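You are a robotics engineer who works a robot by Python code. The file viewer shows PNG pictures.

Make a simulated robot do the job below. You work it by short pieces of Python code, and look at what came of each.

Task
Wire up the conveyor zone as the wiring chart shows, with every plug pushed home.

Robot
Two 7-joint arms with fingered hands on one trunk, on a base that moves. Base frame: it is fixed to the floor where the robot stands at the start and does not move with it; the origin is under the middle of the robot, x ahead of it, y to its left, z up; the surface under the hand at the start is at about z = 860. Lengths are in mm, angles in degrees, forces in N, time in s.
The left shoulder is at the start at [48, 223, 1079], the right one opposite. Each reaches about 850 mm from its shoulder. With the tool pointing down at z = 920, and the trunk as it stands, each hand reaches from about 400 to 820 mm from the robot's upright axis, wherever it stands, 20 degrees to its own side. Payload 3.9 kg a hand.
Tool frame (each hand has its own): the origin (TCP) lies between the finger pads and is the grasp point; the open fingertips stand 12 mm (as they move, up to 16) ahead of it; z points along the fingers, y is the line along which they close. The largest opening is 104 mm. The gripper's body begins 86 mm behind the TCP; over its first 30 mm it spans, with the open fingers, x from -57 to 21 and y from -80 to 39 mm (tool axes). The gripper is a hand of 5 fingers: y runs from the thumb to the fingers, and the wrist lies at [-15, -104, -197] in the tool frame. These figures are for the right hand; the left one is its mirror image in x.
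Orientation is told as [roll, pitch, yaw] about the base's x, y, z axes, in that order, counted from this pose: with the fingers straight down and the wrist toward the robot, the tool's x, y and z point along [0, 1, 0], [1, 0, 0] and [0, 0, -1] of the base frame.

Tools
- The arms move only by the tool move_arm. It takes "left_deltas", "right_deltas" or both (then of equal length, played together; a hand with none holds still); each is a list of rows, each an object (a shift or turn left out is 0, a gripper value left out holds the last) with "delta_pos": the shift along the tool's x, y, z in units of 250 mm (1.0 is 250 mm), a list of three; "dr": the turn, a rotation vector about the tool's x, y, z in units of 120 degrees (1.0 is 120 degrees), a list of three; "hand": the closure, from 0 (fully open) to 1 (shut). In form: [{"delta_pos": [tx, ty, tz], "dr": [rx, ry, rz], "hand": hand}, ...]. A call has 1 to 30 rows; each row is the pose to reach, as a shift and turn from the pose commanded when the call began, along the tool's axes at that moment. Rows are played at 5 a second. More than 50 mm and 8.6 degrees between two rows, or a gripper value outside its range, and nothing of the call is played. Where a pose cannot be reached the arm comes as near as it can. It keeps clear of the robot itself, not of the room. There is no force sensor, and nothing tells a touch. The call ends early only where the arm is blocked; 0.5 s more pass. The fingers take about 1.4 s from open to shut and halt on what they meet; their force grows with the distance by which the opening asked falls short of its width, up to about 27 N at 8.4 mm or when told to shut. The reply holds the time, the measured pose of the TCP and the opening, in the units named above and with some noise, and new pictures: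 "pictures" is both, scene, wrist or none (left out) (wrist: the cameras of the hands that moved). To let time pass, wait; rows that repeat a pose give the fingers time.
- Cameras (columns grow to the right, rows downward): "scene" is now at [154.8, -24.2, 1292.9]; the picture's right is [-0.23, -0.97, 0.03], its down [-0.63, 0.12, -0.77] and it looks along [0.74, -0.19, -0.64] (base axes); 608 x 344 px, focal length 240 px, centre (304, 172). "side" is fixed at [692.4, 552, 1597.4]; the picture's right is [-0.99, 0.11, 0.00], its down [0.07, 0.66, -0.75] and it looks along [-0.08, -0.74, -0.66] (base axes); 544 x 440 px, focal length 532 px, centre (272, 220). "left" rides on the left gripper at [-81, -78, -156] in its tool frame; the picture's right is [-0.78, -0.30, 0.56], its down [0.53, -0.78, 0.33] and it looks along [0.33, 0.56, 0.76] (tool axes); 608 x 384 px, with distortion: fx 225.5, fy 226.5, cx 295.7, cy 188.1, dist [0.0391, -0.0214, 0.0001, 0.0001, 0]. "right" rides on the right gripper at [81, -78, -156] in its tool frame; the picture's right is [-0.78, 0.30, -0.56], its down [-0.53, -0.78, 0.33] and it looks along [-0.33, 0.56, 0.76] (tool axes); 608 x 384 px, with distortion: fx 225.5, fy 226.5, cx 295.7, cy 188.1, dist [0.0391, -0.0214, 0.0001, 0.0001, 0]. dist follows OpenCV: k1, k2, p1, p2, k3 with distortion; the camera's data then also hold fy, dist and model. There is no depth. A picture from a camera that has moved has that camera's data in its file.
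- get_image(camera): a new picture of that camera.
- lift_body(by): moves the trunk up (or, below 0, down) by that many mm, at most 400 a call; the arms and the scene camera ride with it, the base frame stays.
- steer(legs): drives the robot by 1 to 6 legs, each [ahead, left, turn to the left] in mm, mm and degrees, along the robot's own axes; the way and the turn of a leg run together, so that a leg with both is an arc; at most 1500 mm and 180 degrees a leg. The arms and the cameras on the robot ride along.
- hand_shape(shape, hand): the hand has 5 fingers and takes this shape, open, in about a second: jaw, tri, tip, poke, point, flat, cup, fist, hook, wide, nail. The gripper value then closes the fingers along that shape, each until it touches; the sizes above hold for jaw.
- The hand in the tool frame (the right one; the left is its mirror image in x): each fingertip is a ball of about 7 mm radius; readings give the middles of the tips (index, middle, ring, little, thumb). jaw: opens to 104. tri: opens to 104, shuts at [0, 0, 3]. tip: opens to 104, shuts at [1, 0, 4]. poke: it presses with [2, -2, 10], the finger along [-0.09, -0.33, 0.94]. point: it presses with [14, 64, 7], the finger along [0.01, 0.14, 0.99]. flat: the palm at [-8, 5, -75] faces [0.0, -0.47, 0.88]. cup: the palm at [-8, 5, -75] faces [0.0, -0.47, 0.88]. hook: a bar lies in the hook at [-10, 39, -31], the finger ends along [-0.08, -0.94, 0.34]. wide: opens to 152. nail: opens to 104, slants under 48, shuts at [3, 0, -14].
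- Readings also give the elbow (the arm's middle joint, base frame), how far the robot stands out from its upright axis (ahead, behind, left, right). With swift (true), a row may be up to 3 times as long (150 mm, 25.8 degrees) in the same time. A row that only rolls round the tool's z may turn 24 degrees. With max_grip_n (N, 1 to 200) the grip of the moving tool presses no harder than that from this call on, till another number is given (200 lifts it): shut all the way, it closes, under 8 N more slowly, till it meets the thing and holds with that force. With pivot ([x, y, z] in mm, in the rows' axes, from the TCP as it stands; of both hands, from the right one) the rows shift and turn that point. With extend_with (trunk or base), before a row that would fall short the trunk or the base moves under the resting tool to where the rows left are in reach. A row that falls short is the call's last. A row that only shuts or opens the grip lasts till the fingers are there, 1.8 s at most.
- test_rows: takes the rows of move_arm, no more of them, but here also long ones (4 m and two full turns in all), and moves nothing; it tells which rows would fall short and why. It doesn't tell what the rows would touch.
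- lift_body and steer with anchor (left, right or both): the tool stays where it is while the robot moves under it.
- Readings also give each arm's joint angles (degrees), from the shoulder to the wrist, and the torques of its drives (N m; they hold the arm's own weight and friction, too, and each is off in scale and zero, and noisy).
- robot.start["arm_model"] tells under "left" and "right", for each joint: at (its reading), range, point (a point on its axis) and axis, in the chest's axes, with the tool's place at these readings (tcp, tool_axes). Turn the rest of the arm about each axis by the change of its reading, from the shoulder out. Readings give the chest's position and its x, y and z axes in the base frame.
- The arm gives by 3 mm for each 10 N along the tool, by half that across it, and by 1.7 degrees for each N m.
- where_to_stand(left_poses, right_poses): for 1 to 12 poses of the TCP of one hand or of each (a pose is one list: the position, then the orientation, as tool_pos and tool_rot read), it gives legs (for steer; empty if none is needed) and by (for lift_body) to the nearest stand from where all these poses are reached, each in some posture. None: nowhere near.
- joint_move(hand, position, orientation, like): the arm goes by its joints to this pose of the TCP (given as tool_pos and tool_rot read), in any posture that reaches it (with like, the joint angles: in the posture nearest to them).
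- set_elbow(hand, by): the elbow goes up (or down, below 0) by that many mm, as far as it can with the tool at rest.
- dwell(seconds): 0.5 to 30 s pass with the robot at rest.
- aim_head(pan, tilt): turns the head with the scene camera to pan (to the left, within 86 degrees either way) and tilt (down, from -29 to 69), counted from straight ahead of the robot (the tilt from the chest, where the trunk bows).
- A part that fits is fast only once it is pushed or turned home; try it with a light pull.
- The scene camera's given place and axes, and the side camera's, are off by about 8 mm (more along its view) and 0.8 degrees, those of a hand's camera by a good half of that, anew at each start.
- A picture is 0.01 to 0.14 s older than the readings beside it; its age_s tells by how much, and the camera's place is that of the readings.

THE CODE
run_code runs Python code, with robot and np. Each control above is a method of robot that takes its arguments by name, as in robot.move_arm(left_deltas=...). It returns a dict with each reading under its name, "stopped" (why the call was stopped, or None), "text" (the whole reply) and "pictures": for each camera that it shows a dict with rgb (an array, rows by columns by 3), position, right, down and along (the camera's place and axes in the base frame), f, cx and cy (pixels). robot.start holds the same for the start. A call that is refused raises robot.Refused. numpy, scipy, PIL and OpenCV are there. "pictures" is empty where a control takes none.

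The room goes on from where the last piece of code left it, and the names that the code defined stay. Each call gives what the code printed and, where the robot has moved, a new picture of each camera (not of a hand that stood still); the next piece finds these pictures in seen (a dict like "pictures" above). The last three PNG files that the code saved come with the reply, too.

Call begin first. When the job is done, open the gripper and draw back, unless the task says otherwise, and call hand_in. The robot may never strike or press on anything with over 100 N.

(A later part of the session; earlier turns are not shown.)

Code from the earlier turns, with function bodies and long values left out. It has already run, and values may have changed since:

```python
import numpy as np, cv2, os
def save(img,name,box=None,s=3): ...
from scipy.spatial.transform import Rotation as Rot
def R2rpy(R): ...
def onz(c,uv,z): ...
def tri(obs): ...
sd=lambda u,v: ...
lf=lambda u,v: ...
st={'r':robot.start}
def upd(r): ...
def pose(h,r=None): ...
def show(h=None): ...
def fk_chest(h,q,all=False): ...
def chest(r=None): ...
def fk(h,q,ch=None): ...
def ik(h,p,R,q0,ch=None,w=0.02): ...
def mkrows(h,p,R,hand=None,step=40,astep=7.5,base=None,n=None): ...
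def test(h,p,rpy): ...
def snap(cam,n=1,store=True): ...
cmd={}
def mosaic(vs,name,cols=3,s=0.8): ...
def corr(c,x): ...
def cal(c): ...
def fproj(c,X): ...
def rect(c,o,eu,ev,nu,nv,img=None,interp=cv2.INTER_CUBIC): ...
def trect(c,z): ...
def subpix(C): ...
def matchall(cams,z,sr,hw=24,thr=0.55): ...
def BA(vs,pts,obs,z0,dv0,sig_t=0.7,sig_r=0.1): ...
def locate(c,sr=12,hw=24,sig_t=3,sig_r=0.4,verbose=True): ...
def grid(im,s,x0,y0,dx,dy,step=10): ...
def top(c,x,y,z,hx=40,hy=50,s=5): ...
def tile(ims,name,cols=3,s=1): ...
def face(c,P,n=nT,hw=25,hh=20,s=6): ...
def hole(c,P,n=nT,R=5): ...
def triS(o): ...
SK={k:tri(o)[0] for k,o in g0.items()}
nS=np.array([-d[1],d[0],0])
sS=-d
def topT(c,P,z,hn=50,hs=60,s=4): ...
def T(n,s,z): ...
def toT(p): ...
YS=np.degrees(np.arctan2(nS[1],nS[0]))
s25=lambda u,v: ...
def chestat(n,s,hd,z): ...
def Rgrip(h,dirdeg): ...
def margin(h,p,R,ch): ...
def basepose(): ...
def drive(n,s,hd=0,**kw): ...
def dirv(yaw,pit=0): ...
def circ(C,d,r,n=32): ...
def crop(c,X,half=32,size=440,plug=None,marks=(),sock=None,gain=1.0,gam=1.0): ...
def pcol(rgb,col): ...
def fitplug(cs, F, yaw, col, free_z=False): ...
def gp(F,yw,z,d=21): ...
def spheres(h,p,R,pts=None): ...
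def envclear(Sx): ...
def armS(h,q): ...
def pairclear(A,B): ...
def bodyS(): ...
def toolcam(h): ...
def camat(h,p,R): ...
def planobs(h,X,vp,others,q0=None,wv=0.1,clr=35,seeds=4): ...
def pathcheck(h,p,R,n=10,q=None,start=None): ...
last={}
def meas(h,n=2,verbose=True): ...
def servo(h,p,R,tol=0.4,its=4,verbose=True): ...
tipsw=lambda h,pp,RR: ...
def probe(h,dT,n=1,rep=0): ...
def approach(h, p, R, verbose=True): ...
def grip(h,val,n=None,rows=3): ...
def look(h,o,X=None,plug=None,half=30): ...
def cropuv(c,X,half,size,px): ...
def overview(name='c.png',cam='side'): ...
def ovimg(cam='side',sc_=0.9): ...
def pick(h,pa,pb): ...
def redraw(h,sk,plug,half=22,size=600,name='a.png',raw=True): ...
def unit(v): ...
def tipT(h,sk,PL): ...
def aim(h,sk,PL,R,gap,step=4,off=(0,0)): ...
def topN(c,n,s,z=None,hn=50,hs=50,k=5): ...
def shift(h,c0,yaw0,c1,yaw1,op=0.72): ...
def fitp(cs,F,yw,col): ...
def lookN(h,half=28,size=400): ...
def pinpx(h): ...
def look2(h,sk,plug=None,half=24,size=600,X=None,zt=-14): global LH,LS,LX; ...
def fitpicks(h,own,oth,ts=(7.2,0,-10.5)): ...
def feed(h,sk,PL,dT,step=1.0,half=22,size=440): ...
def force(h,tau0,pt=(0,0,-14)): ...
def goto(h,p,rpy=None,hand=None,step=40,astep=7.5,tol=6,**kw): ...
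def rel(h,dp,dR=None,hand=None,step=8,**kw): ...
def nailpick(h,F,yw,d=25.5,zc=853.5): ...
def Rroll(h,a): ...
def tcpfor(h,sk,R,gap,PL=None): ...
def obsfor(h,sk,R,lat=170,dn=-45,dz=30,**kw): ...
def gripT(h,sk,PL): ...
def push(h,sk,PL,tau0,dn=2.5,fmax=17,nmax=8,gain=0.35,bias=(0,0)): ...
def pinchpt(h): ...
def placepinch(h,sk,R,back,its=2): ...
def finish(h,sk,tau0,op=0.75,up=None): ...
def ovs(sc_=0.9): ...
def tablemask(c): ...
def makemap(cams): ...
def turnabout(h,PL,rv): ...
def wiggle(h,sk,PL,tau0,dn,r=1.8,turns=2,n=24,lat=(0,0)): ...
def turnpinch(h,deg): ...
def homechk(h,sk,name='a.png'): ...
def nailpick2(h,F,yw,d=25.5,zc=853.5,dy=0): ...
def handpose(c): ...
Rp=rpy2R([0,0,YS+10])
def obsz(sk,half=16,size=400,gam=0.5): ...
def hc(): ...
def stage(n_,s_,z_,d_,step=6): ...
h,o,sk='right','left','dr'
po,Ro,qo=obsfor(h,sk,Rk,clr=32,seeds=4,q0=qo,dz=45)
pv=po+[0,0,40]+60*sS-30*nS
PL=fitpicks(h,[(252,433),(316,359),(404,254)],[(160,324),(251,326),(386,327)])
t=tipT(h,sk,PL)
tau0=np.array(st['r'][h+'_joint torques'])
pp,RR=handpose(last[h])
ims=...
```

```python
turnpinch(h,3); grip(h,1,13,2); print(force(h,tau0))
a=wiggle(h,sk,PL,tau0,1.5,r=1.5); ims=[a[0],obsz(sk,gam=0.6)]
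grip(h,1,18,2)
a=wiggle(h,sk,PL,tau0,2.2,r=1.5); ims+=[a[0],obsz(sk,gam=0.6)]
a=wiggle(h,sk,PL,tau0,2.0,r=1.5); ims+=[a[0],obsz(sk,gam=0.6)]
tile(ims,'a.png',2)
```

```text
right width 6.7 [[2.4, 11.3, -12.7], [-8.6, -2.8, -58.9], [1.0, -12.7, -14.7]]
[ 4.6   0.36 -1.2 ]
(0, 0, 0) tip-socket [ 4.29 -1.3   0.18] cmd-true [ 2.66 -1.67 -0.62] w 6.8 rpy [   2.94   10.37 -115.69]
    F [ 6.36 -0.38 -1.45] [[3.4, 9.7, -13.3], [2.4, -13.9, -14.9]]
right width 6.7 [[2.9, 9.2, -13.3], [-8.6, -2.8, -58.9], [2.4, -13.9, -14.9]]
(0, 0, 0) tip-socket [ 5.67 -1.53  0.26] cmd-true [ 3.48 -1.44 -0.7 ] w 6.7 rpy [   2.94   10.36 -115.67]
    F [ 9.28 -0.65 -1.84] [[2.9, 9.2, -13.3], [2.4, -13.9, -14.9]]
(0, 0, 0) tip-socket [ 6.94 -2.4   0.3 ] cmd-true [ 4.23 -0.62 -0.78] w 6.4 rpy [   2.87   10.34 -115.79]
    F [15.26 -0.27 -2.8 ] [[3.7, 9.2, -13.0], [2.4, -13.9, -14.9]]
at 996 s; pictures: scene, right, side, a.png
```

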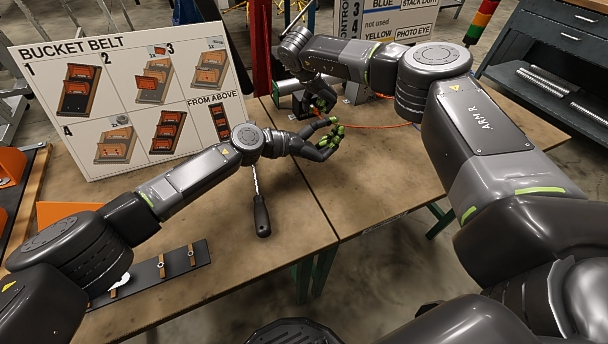

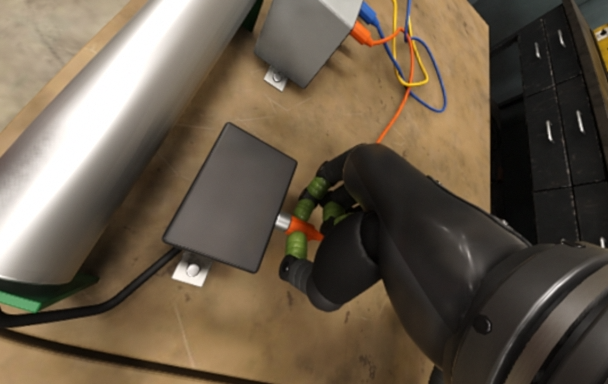

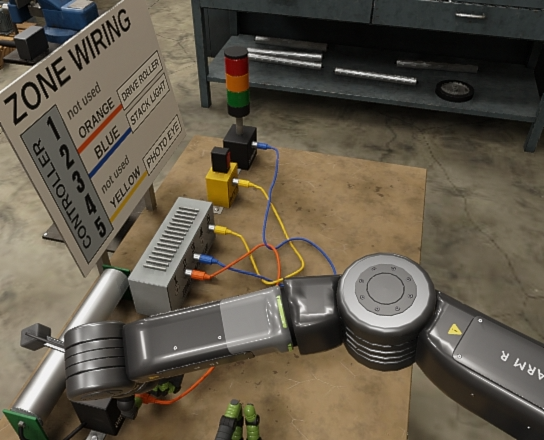

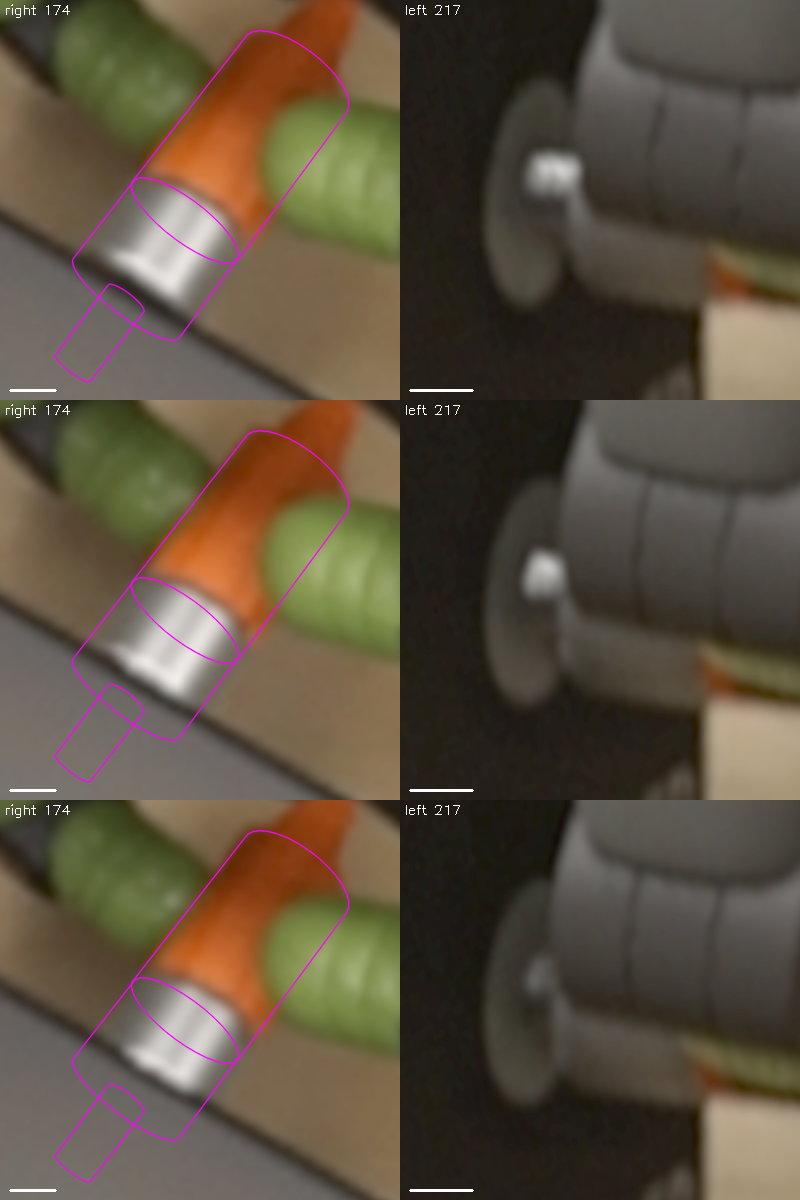

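```python
tile([crop(c,SK[sk]-nS*25,half=28,size=600,gam=0.7,plug=(SK[sk]-nS*4,nS)) for c in (last[h],last[o])],'a.png',2)
```

```text
at 996 s; pictures: a.png
```

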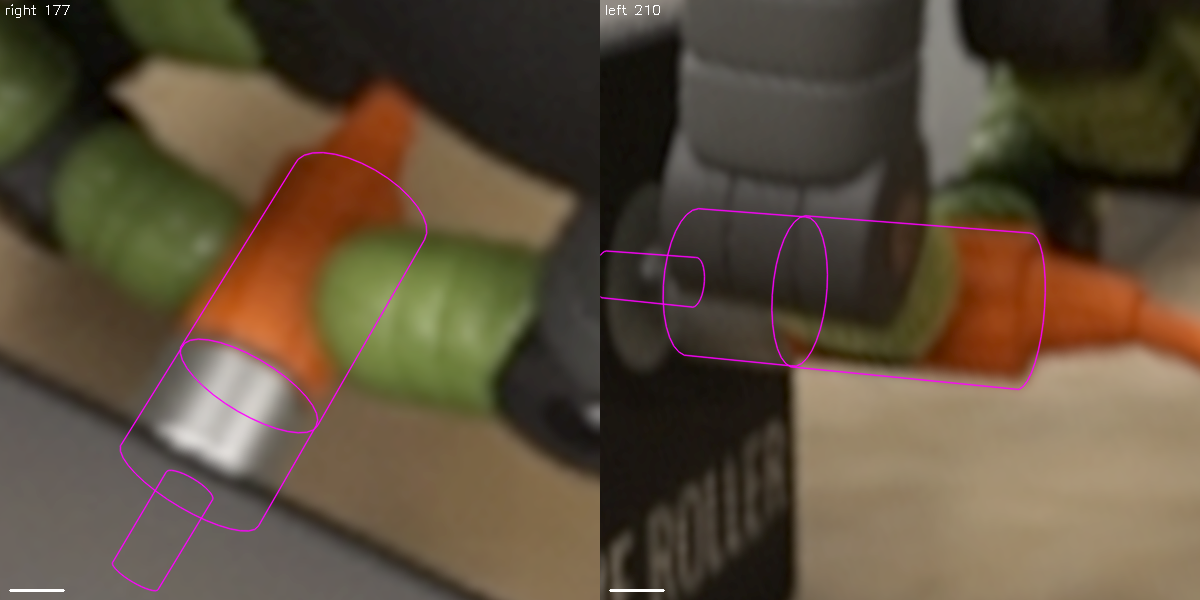

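```python
def hc(): return [crop(c,SK[sk]-nS*25,half=28,size=460,gam=0.7,plug=(SK[sk],nS)) for c in (last[h],last[o])]
a=wiggle(h,sk,PL,tau0,1.0,r=1.7,lat=(0.8,-0.4)); ims=hc()
a=wiggle(h,sk,PL,tau0,1.5 if force(h,tau0)[0]<15 else 0.6,r=1.7); ims+=hc()
tile(ims,'a.png',2)
```

```text
(0, 0, 0) tip-socket [ 8.51 -1.15 -0.31] cmd-true [ 3.64 -1.04 -0.52] w 7.1 rpy [   2.96   10.34 -115.71]
    F [11.43 -1.13 -2.96] [[3.2, 8.5, -13.5], [3.4, -13.3, -15.2]]
(0, 0, 0) tip-socket [10.05 -1.01  0.24] cmd-true [ 3.61 -1.17 -1.1 ] w 6.6 rpy [   2.91   10.34 -115.7 ]
    F [13.47 -1.55 -2.96] [[3.2, 8.5, -13.5], [3.4, -13.3, -15.2]]
at 1008 s; pictures: scene, right, side, a.png
```

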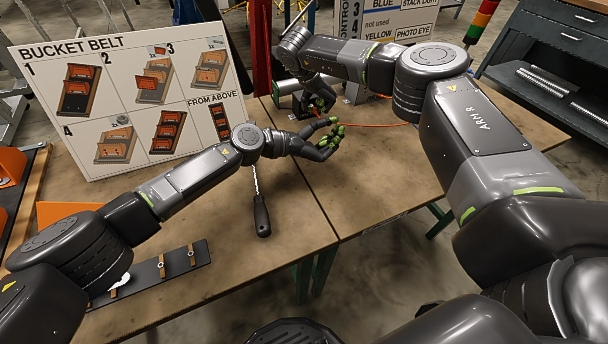

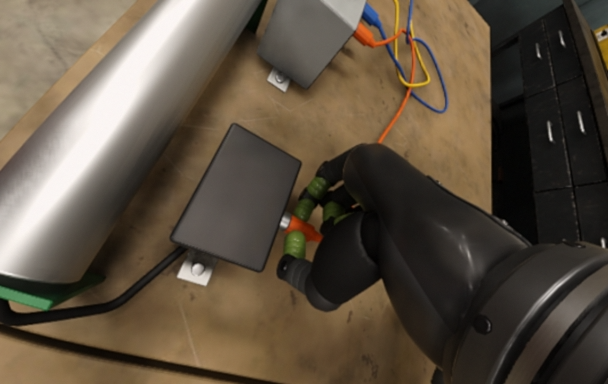

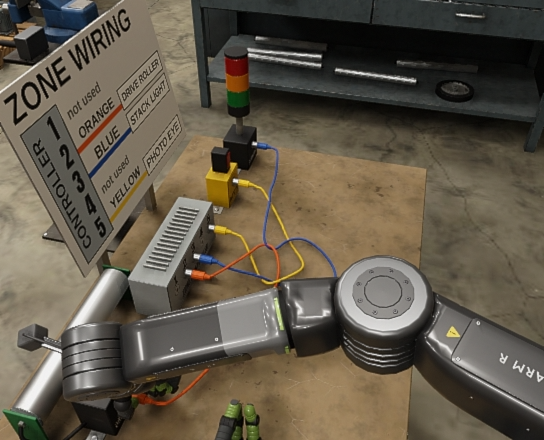

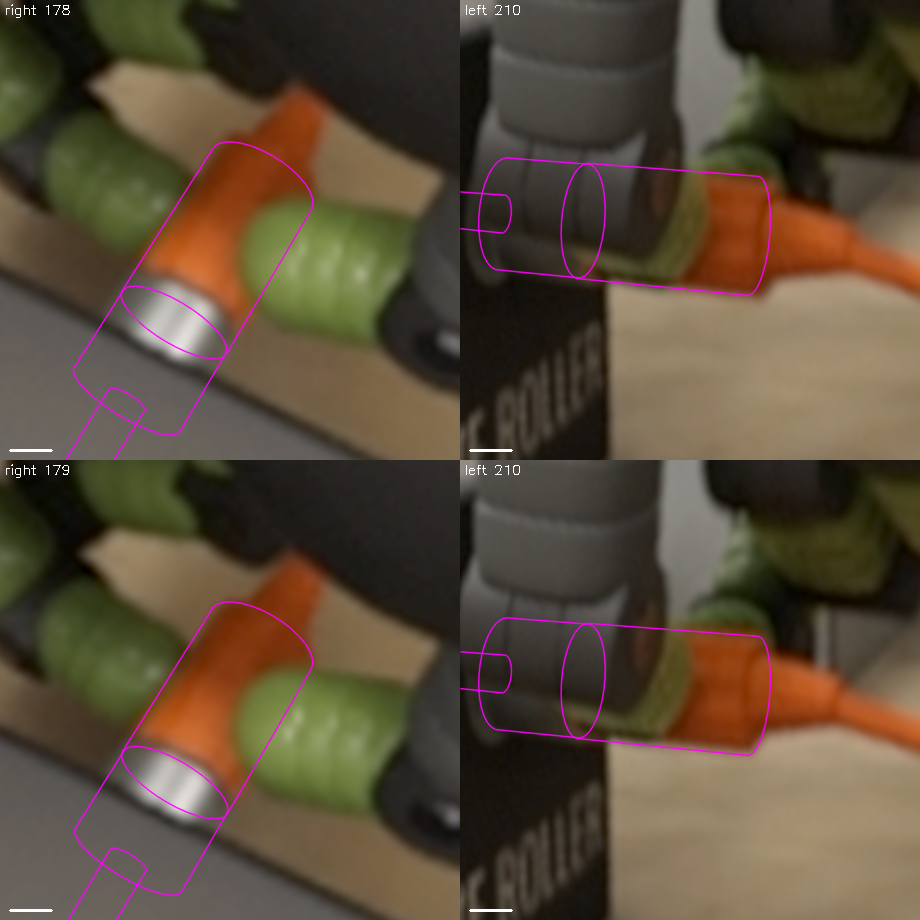

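```python
ims=hc()
a=wiggle(h,sk,PL,tau0,1.8,r=1.4); ims+=hc()
a=wiggle(h,sk,PL,tau0,1.5 if force(h,tau0)[0]<17 else 0.5,r=1.3); ims+=hc()
tile(ims,'a.png',2)
```

```text
(0, 0, 0) tip-socket [11.06 -1.21  0.04] cmd-true [ 4.4  -0.99 -0.9 ] w 6.7 rpy [   2.92   10.3  -115.74]
    F [15.39 -0.24 -4.07] [[3.2, 8.5, -13.5], [3.4, -13.3, -15.2]]
(0, 0, 0) tip-socket [11.6  -1.44  0.03] cmd-true [ 5.37 -0.76 -0.91] w 6.7 rpy [   2.89   10.29 -115.76]
    F [18.85 -1.3  -4.42] [[3.2, 8.5, -13.5], [3.4, -13.3, -15.2]]
at 1019 s; pictures: scene, side, a.png
```

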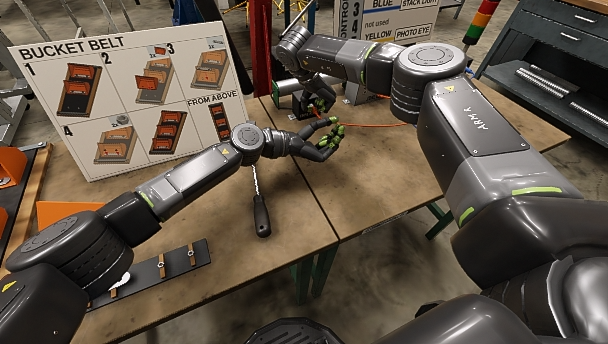

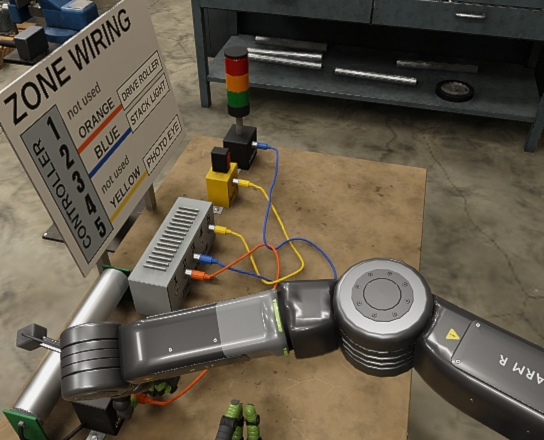

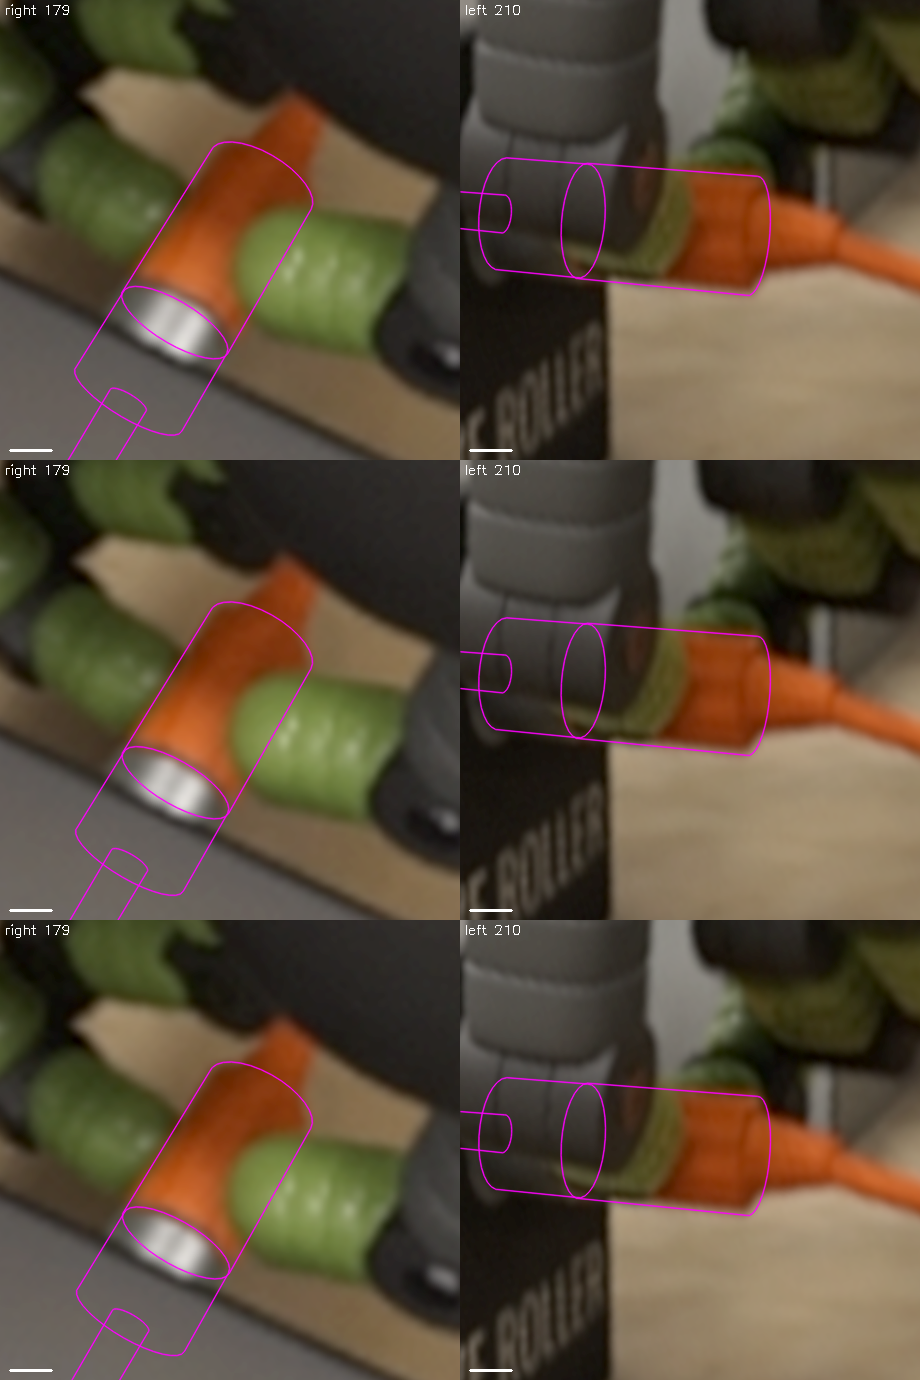

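```python
rel(h,T(-4,0.8,0),step=1.5); upd(robot.dwell(seconds=0.5)); print(force(h,tau0))
finish(h,sk,tau0,op=0.75)
```

```text
[ 6.41  0.43 -1.96]
pull [-7.35 -0.97  0.46]
right width 25.8 [[2.6, 20.8, -14.4], [-9.0, -4.0, -48.2], [3.2, -20.6, -15.7]]
locate right 183 med 0.29 rot [-0.13  0.05 -0.15] t [-1.35  1.02 -0.74]
locate left 156 med 0.23 rot [-0.09 -0.11  0.06] t [-1.11  0.59 -2.5 ]
at 1027 s; pictures: scene, right, side, a.png
```

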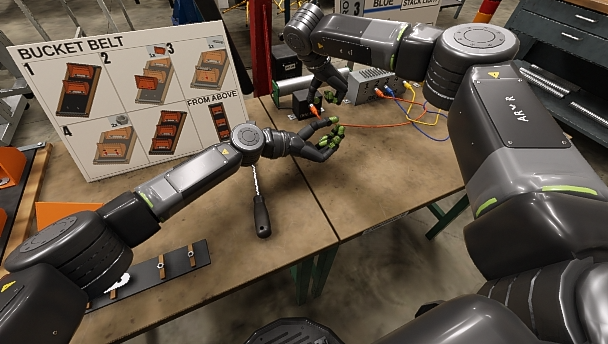

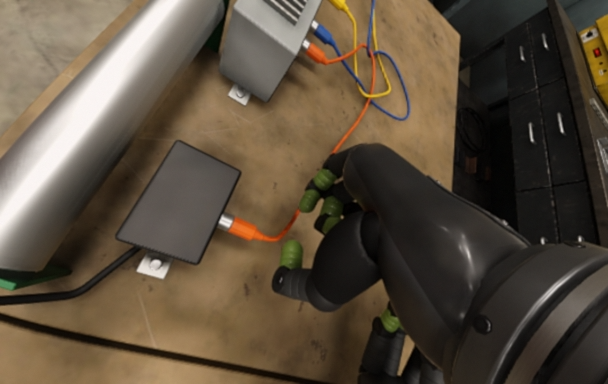

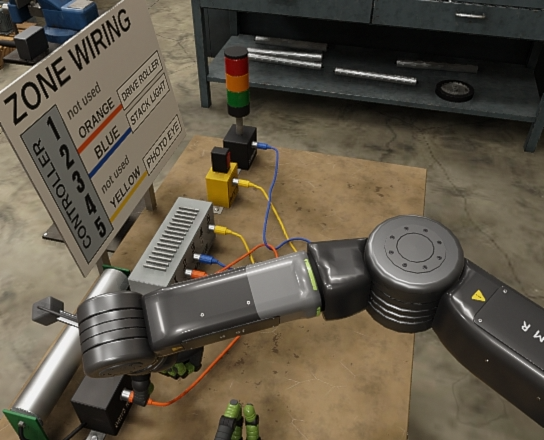

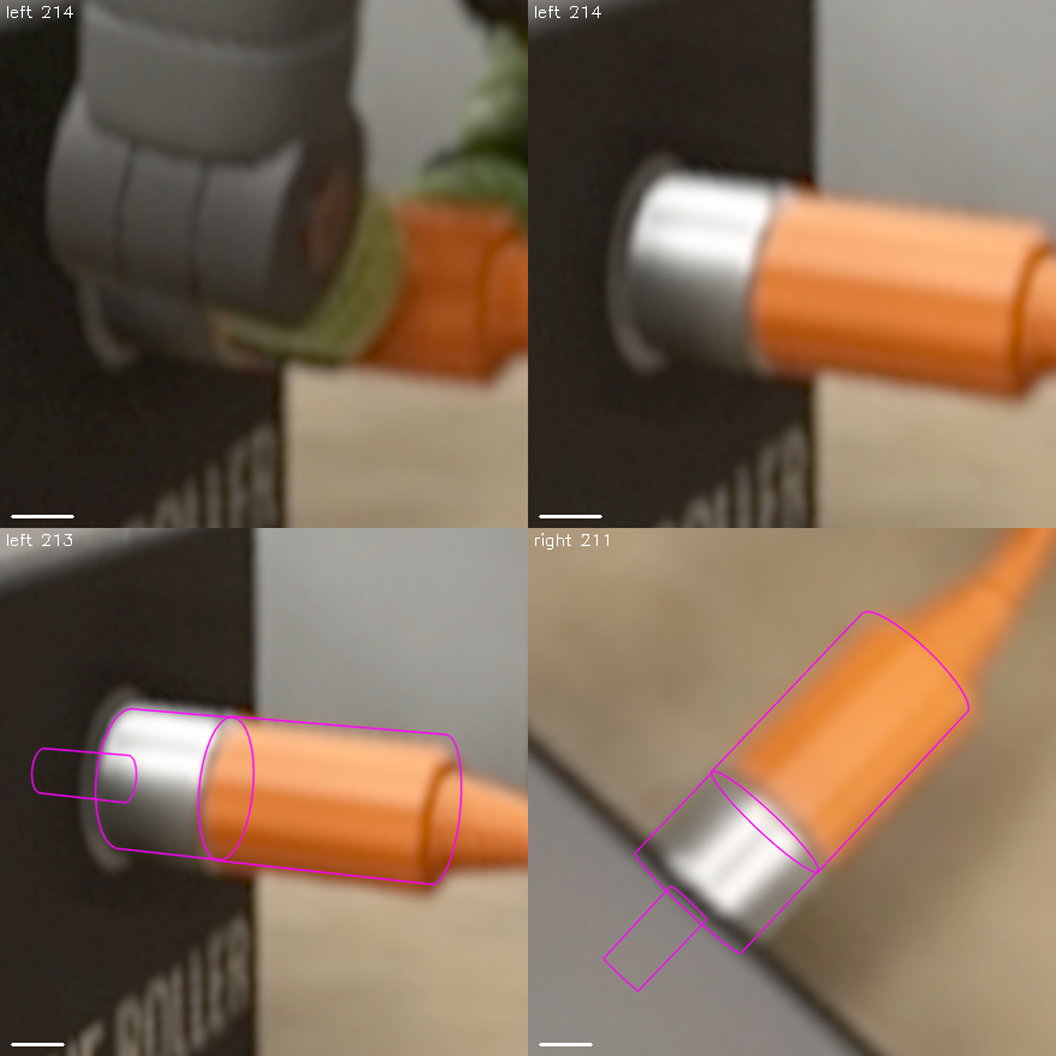

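```python
goto('left',pv,Ro,step=15); pk2=T(470,1019,1119); pathcheck('left',pk2,Rp); goto('left',pk2,Rp,step=35,astep=7)
rel('right',T(-40,0,35),step=15); R0=Rroll('right',0); pathcheck('right',T(640,400,1000),R0); goto('right',T(640,400,1000),R0,step=20,astep=6)
drive(97,440); print(toT(pose('right')[0]),toT(pose('left')[0]))
R0=Rroll('right',0); pathcheck('right',T(650,110,975),R0); goto('right',T(650,110,975),R0,step=20)
pp,RR=meas('right',4)
tile([crop(last['right'],SK[k]-nS*15,half=26,size=440,gam=0.7,plug=pl) for pl_ in (1,0) for k in ('s2','s3','s5') for pl in [((SK[k],nS) if pl_ else None)]],'a.png',3)
```

```text
path ikerr 0.0 env [ 49.  46.  52.  78. 117. 120. 123. 133. 149. 158.] arm [119. 149. 185. 223. 265. 294. 316. 316. 316. 316.] q [ 131.   69.  -96.  135.  -95.   92. -106.]
path ikerr 24.3 env [86. 87. 89. 83. 66. 51. 42. 42. 52. 61.] arm [316. 316. 316. 316. 316. 316. 316. 316. 316. 316.] q [ 127.   31. -144.   84.  -85.   85.  -52.]
goto miss right [0.97 1.08 1.3 ] 110.4999768143532 {}
base [ 94.81 440.62   0.  ] -0.0920250140152703
[ 625.35   80.3  1000.3 ] [ 453.53  699.56 1120.1 ]
path ikerr 19.8 env [100.  97.  93.  89.  87.  82.  82.  86.  85.  82.] arm [316. 316. 316. 316. 316. 316. 316. 316. 316. 316.] q [ 122.   24. -144.   77.  -81.   83.  -51.]
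goto miss right [-60.37 -18.87   0.3 ] 0.10000000000000002 {}
locate right 159 med 0.13 rot [ 0.03 -0.05  0.  ] t [-0.38 -0.3   1.44]
at 1043 s; pictures: scene, right, left, side, a.png
```

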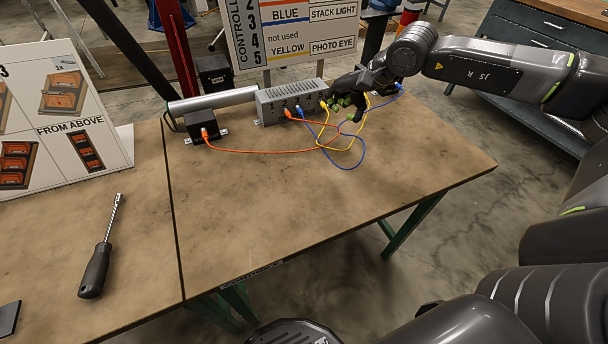

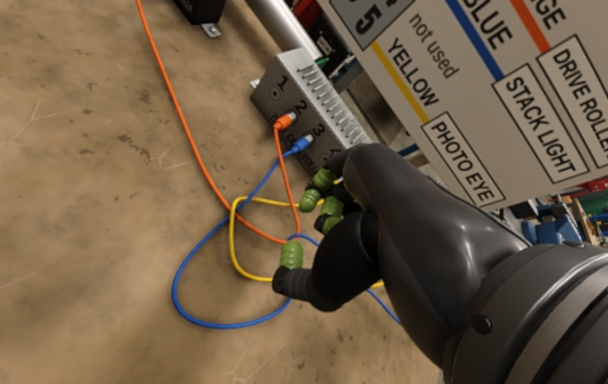

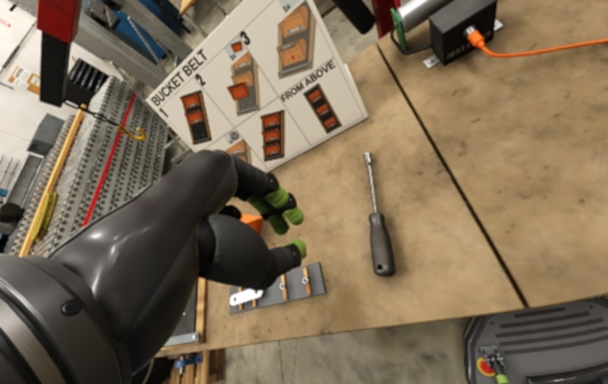

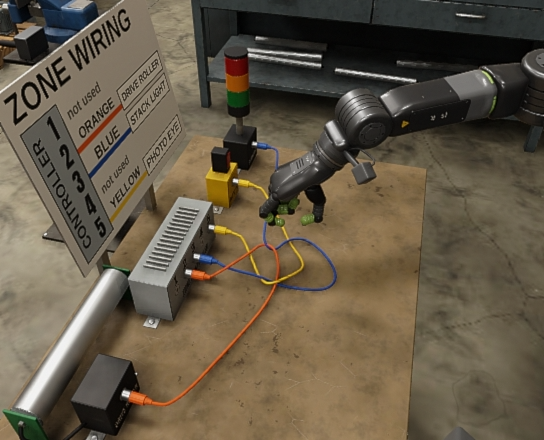

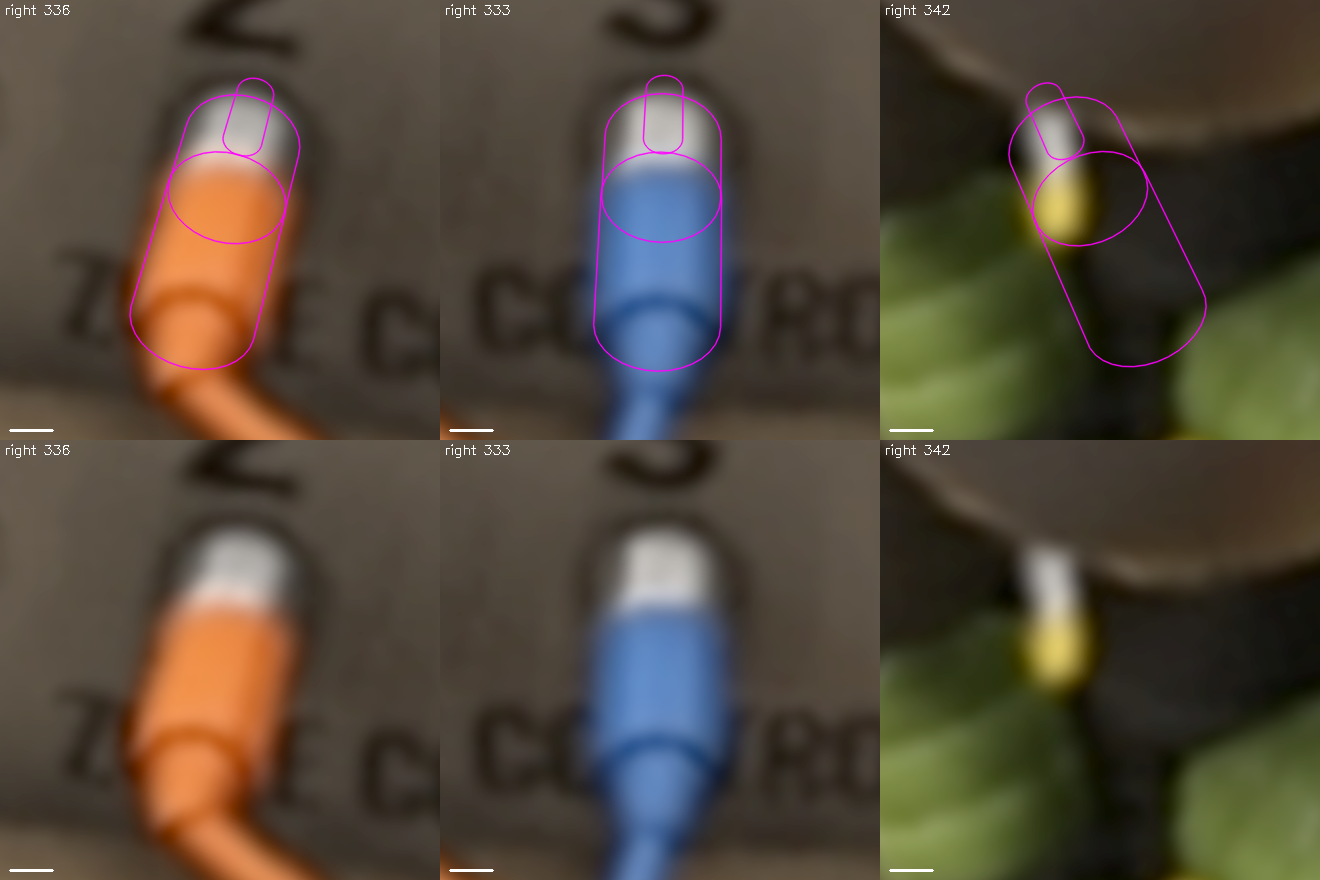

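```python
R0=np.array([[0,1,0],[1,0,0],[0,0,-1.]]).T; cmd.clear()
print(st['r']['right_tool_rot'],R2rpy(pose('right')[1]),toT(pose('right')[0]),st['r']['right_joint angles'])
p_,R_,_=fk('right',st['r']['right_joint angles']); print(toT(p_),R2rpy(R_),envclear(armS('right',st['r']['right_joint angles'])).min())
Rv=Rroll('right',0); print(R2rpy(Rv)); pathcheck('right',T(650,110,975),Rv)
```

```text
[-0.1, 0.0, -0.1] [-0.1  0.  -0.1] [589.6   91.22 975.4 ] [109.2, 73.3, -108.9, 104.5, -94.0, 49.8, -167.1]
[587.09  92.1  976.39] [-0.21 -0.   -0.12] 83.38932676339891
[   0.      0.   -110.41]
path ikerr 0.0 env [82. 82. 82. 82. 82. 82. 82. 82. 82. 82.] arm [316. 316. 316. 316. 316. 316. 316. 316. 316. 316.] q [ 103.   35. -106.   76. -108.  105.  -53.]
at 1043 s; pictures: none, as the robot has not moved
```

```python
goto('right',T(650,100,975),Rv,step=20,astep=7)
pp,RR=meas('right',4)
tile([crop(last['right'],SK[k]-nS*15,half=26,size=440,gam=0.7,plug=((SK[k],nS) if pl_ else None)) for pl_ in (1,0) for k in ('s2','s3','s5')],'a.png',3)
```

```text
locate right 97 med 0.29 rot [-0.01 -0.08 -0.04] t [-1.26  0.74 -0.97]
at 1047 s; pictures: scene, right, side, a.png
```

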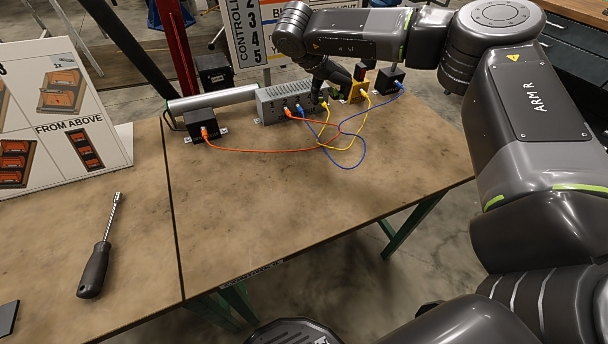

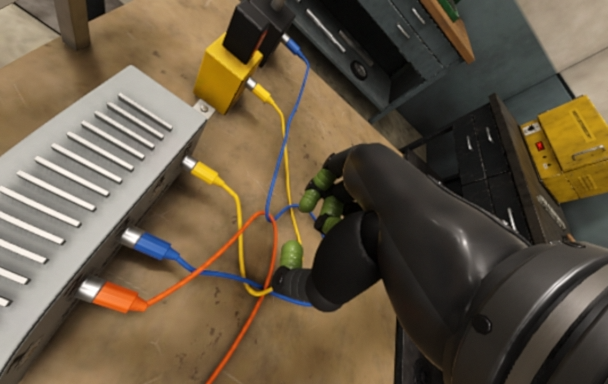

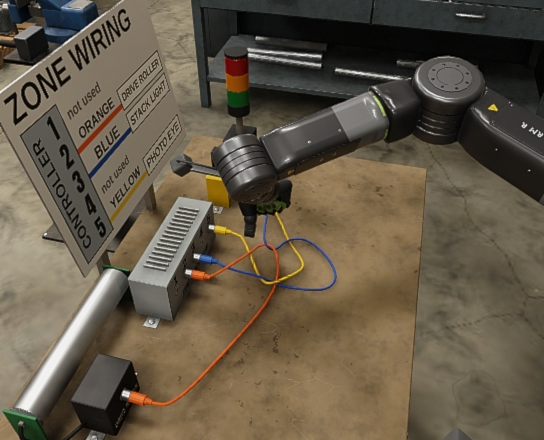

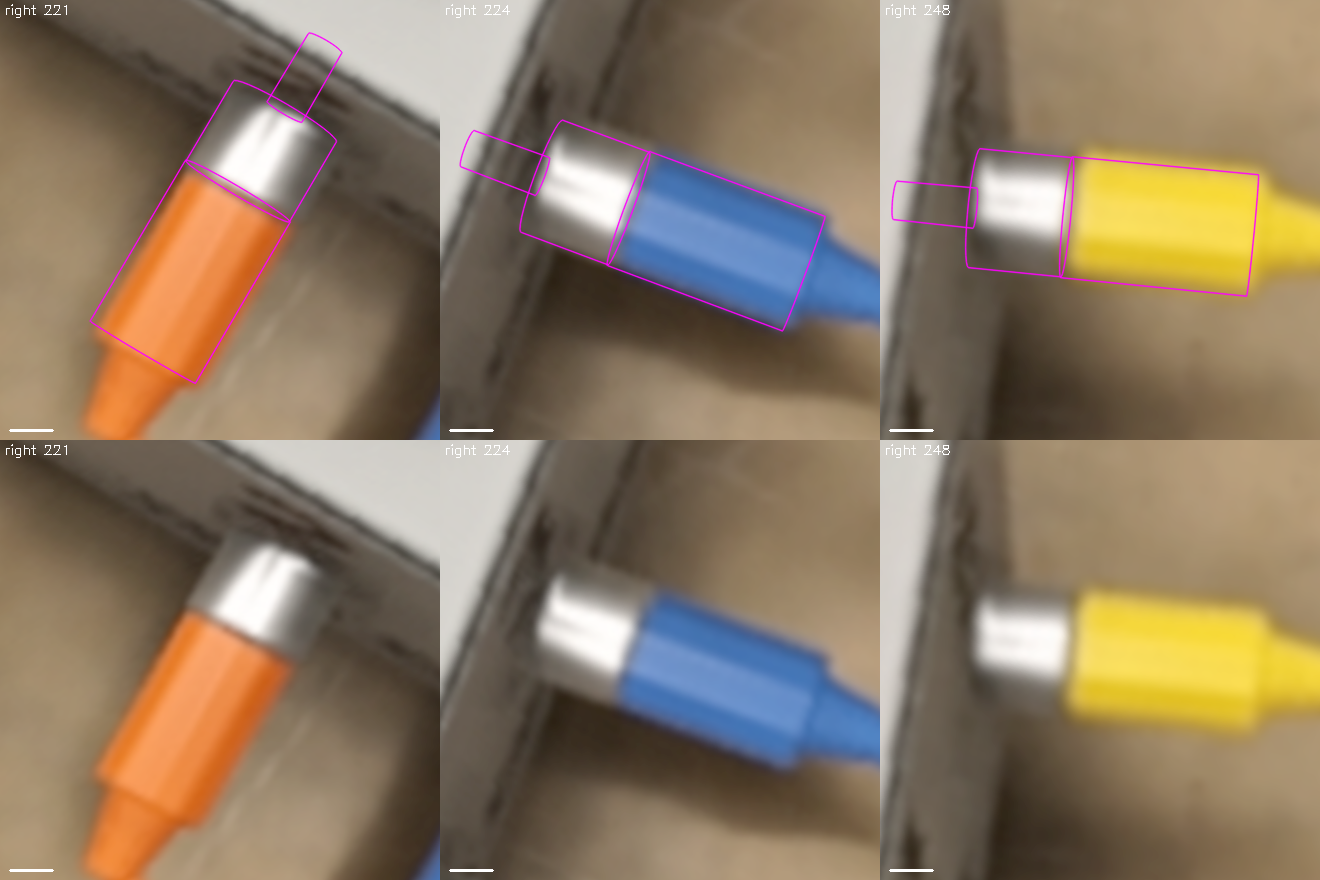

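```python
def safe(h,p,R,mn=25):
    p0_,Rc=pose(h); q=np.array(st['r'][h+'_joint angles']); rv=Rot.from_matrix(Rc.T@R).as_rotvec(); m=1e9; em=0
    for t_ in np.linspace(0,1,11)[1:]:
        q,e=ik(h,p0_+(p-p0_)*t_,Rc@Rot.from_rotvec(rv*t_).as_matrix(),q); m=min(m,envclear(armS(h,q)).min()); em=max(em,e)
    print('clear',round(m),'ik',round(em,1),q.round(0)); return m>mn and em<1
ims=[]
for k,p in (('pe',T(640,-85,975)),('sl',T(625,-215,975))):
    if safe('right',p,Rv):
        goto('right',p,Rv,step=20); pp,RR=meas('right',4)
        ims+=[crop(last['right'],SK[k]-nS*15,half=26,size=440,gam=0.7,plug=((SK[k],nS) if pl_ else None)) for pl_ in (1,0)]
tile(ims,'a.png',2)
```

```text
clear 82 ik 0.0 [ 106.   52. -113.   68. -114.   92.  -75.]
locate right 61 med 0.27 rot [0.13 0.02 0.01] t [ 0.59 -0.46  1.15]
clear 63 ik 0.0 [ 103.   55. -112.   47. -113.   79.  -95.]
locate right 59 med 0.16 rot [0.06 0.09 0.08] t [ 1.01 -0.72 -1.21]
at 1053 s; pictures: scene, right, side, a.png
```

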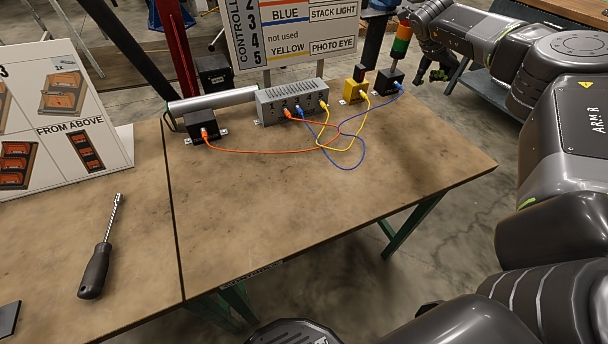

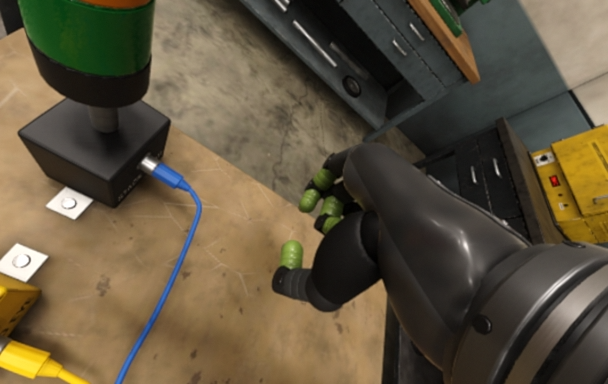

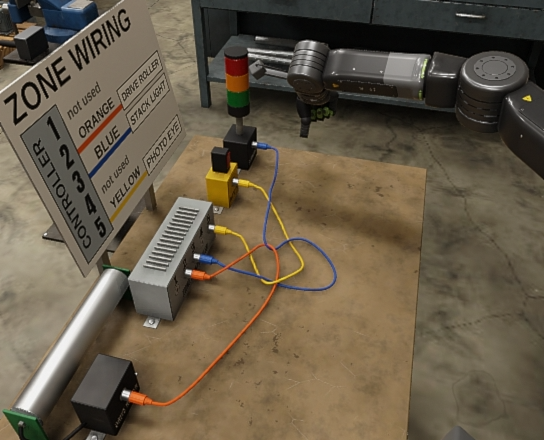

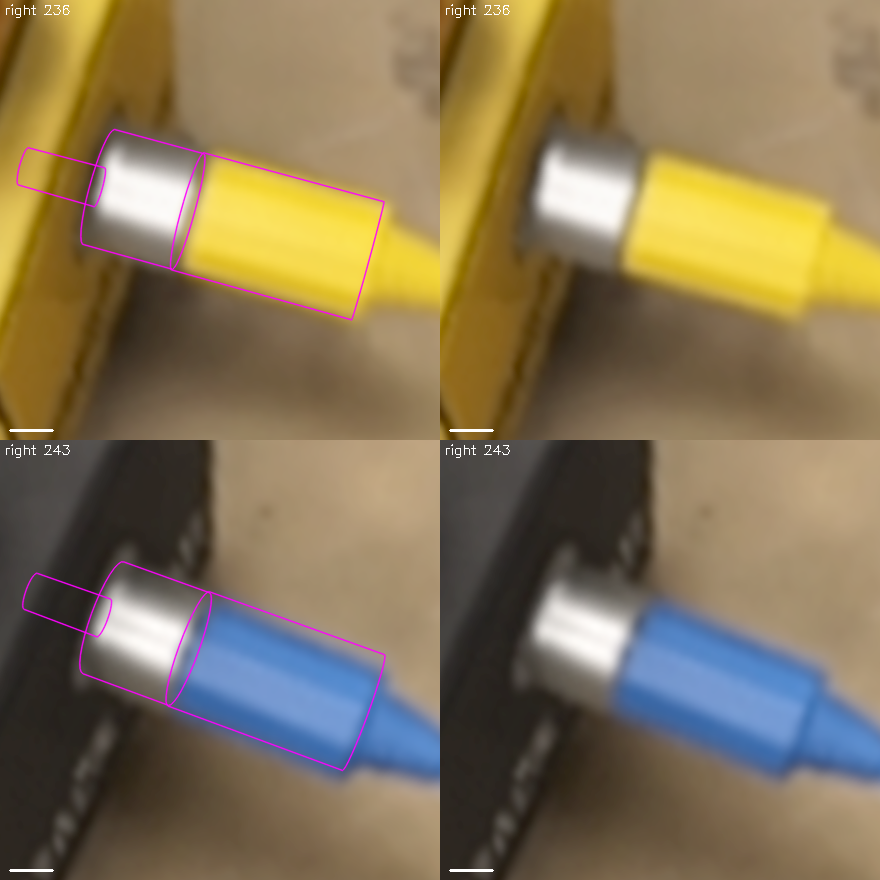

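```python
Rb=Rgrip('right',YS+60); p=T(450,0,1080)
if safe('right',p,Rb): goto('right',p,Rb,step=25,astep=6)
grip('right',0,200,2); grip('left',0,200,2)
r=upd(robot.aim_head(pan=-32,tilt=30)); upd(robot.dwell(seconds=4))
sc=cal(snap('scene',3)); save(sc['rgb'],'a.png',None,2.2)
cs=cal(snap('side',4)); tile([crop(cs,SK[k]-nS*15,half=30,size=300,gam=0.8,plug=(SK[k],nS)) for k in ('dr','s2','s3','s5','pe','sl')],'b.png',3)
print(toT(pose('right')[0]),toT(pose('left')[0]))
```

```text
clear 94 ik 0.0 [ 127.   94. -100.  127. -109.   93. -121.]
right width 99.3 [[-0.3, 58.4, 2.3], [-9.0, -4.0, -48.2], [0.2, -58.8, 2.8]]
left width 98.3 [[-9.2, 57.9, 3.5], [9.2, 59.4, 4.4], [-0.3, -60.4, 1.8]]
[ 449.16    1.52 1080.1 ] [ 455.24  699.55 1119.5 ]
at 1073 s; pictures: scene, right, left, side, a.png, b.png
```

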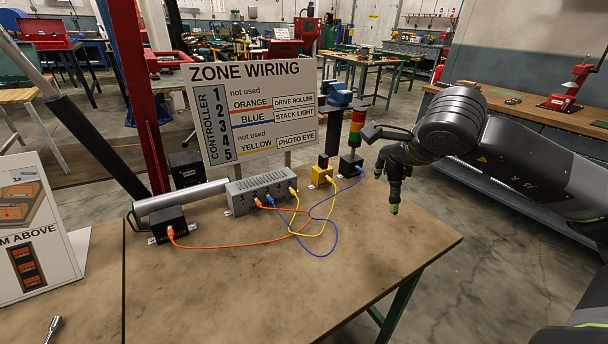

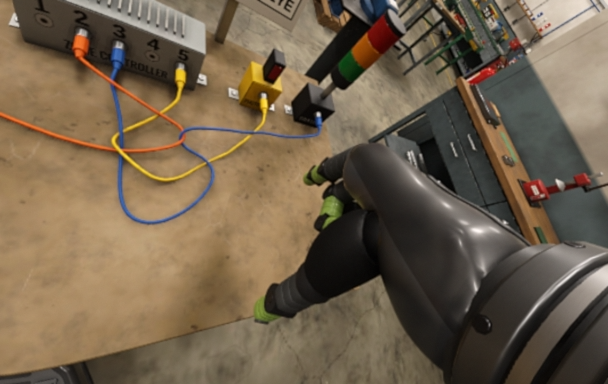

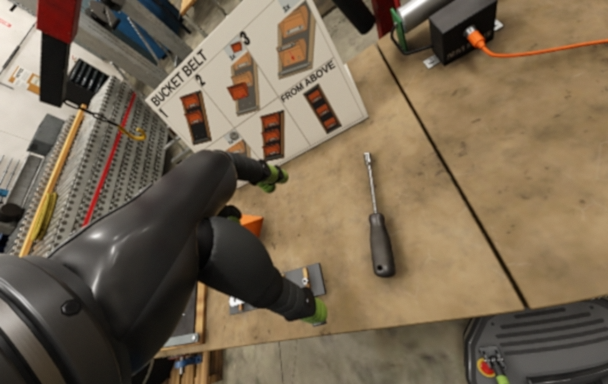

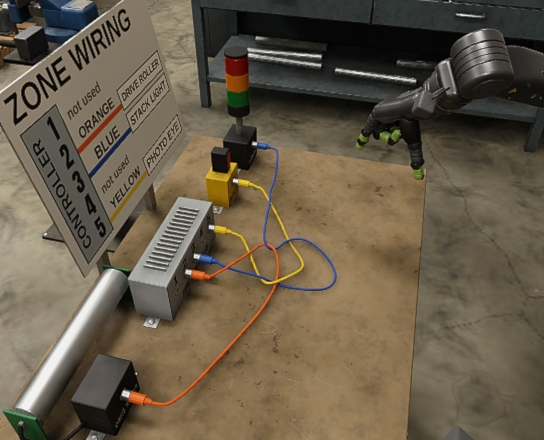

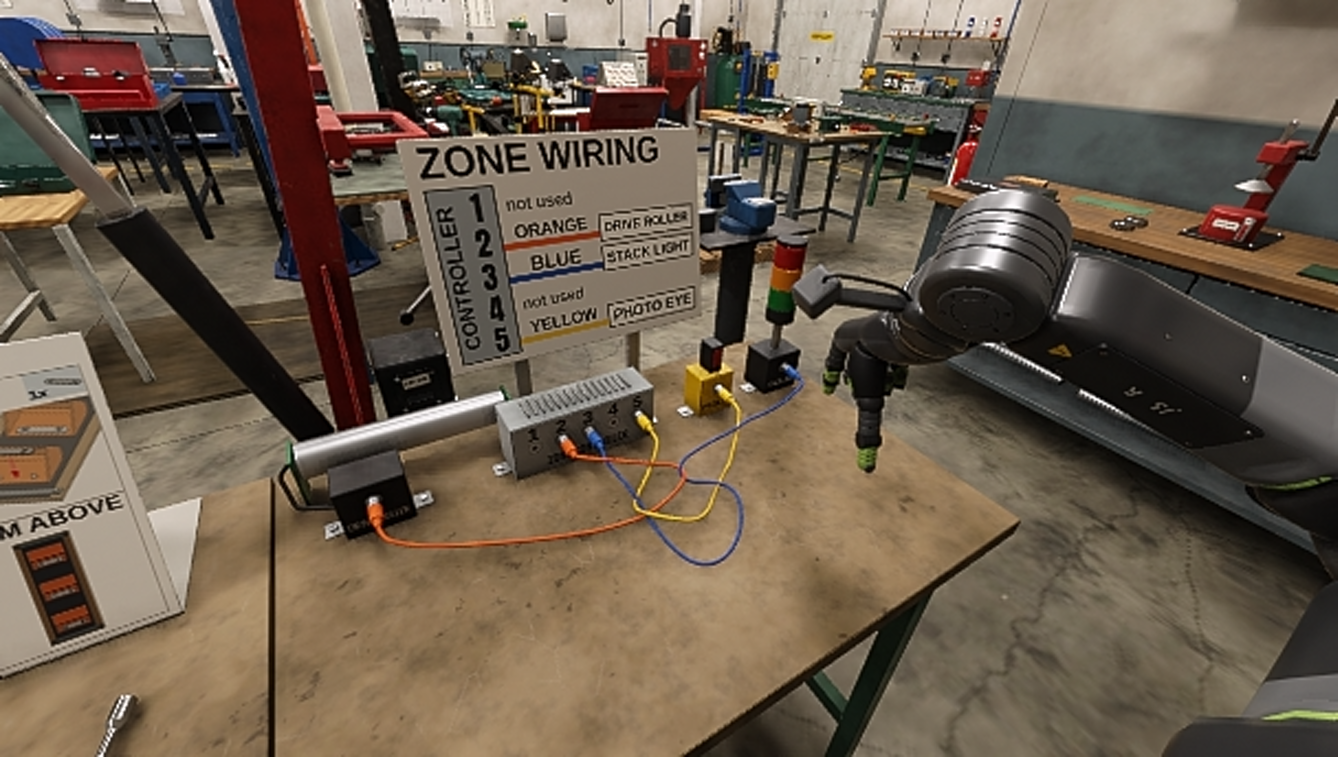

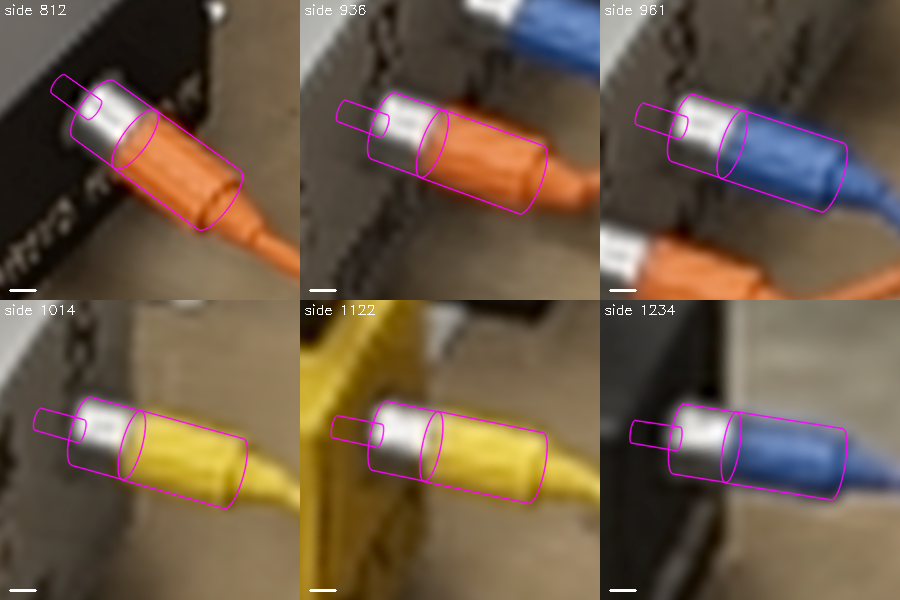

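Request:
hand_in()

```text
Handed in.
```

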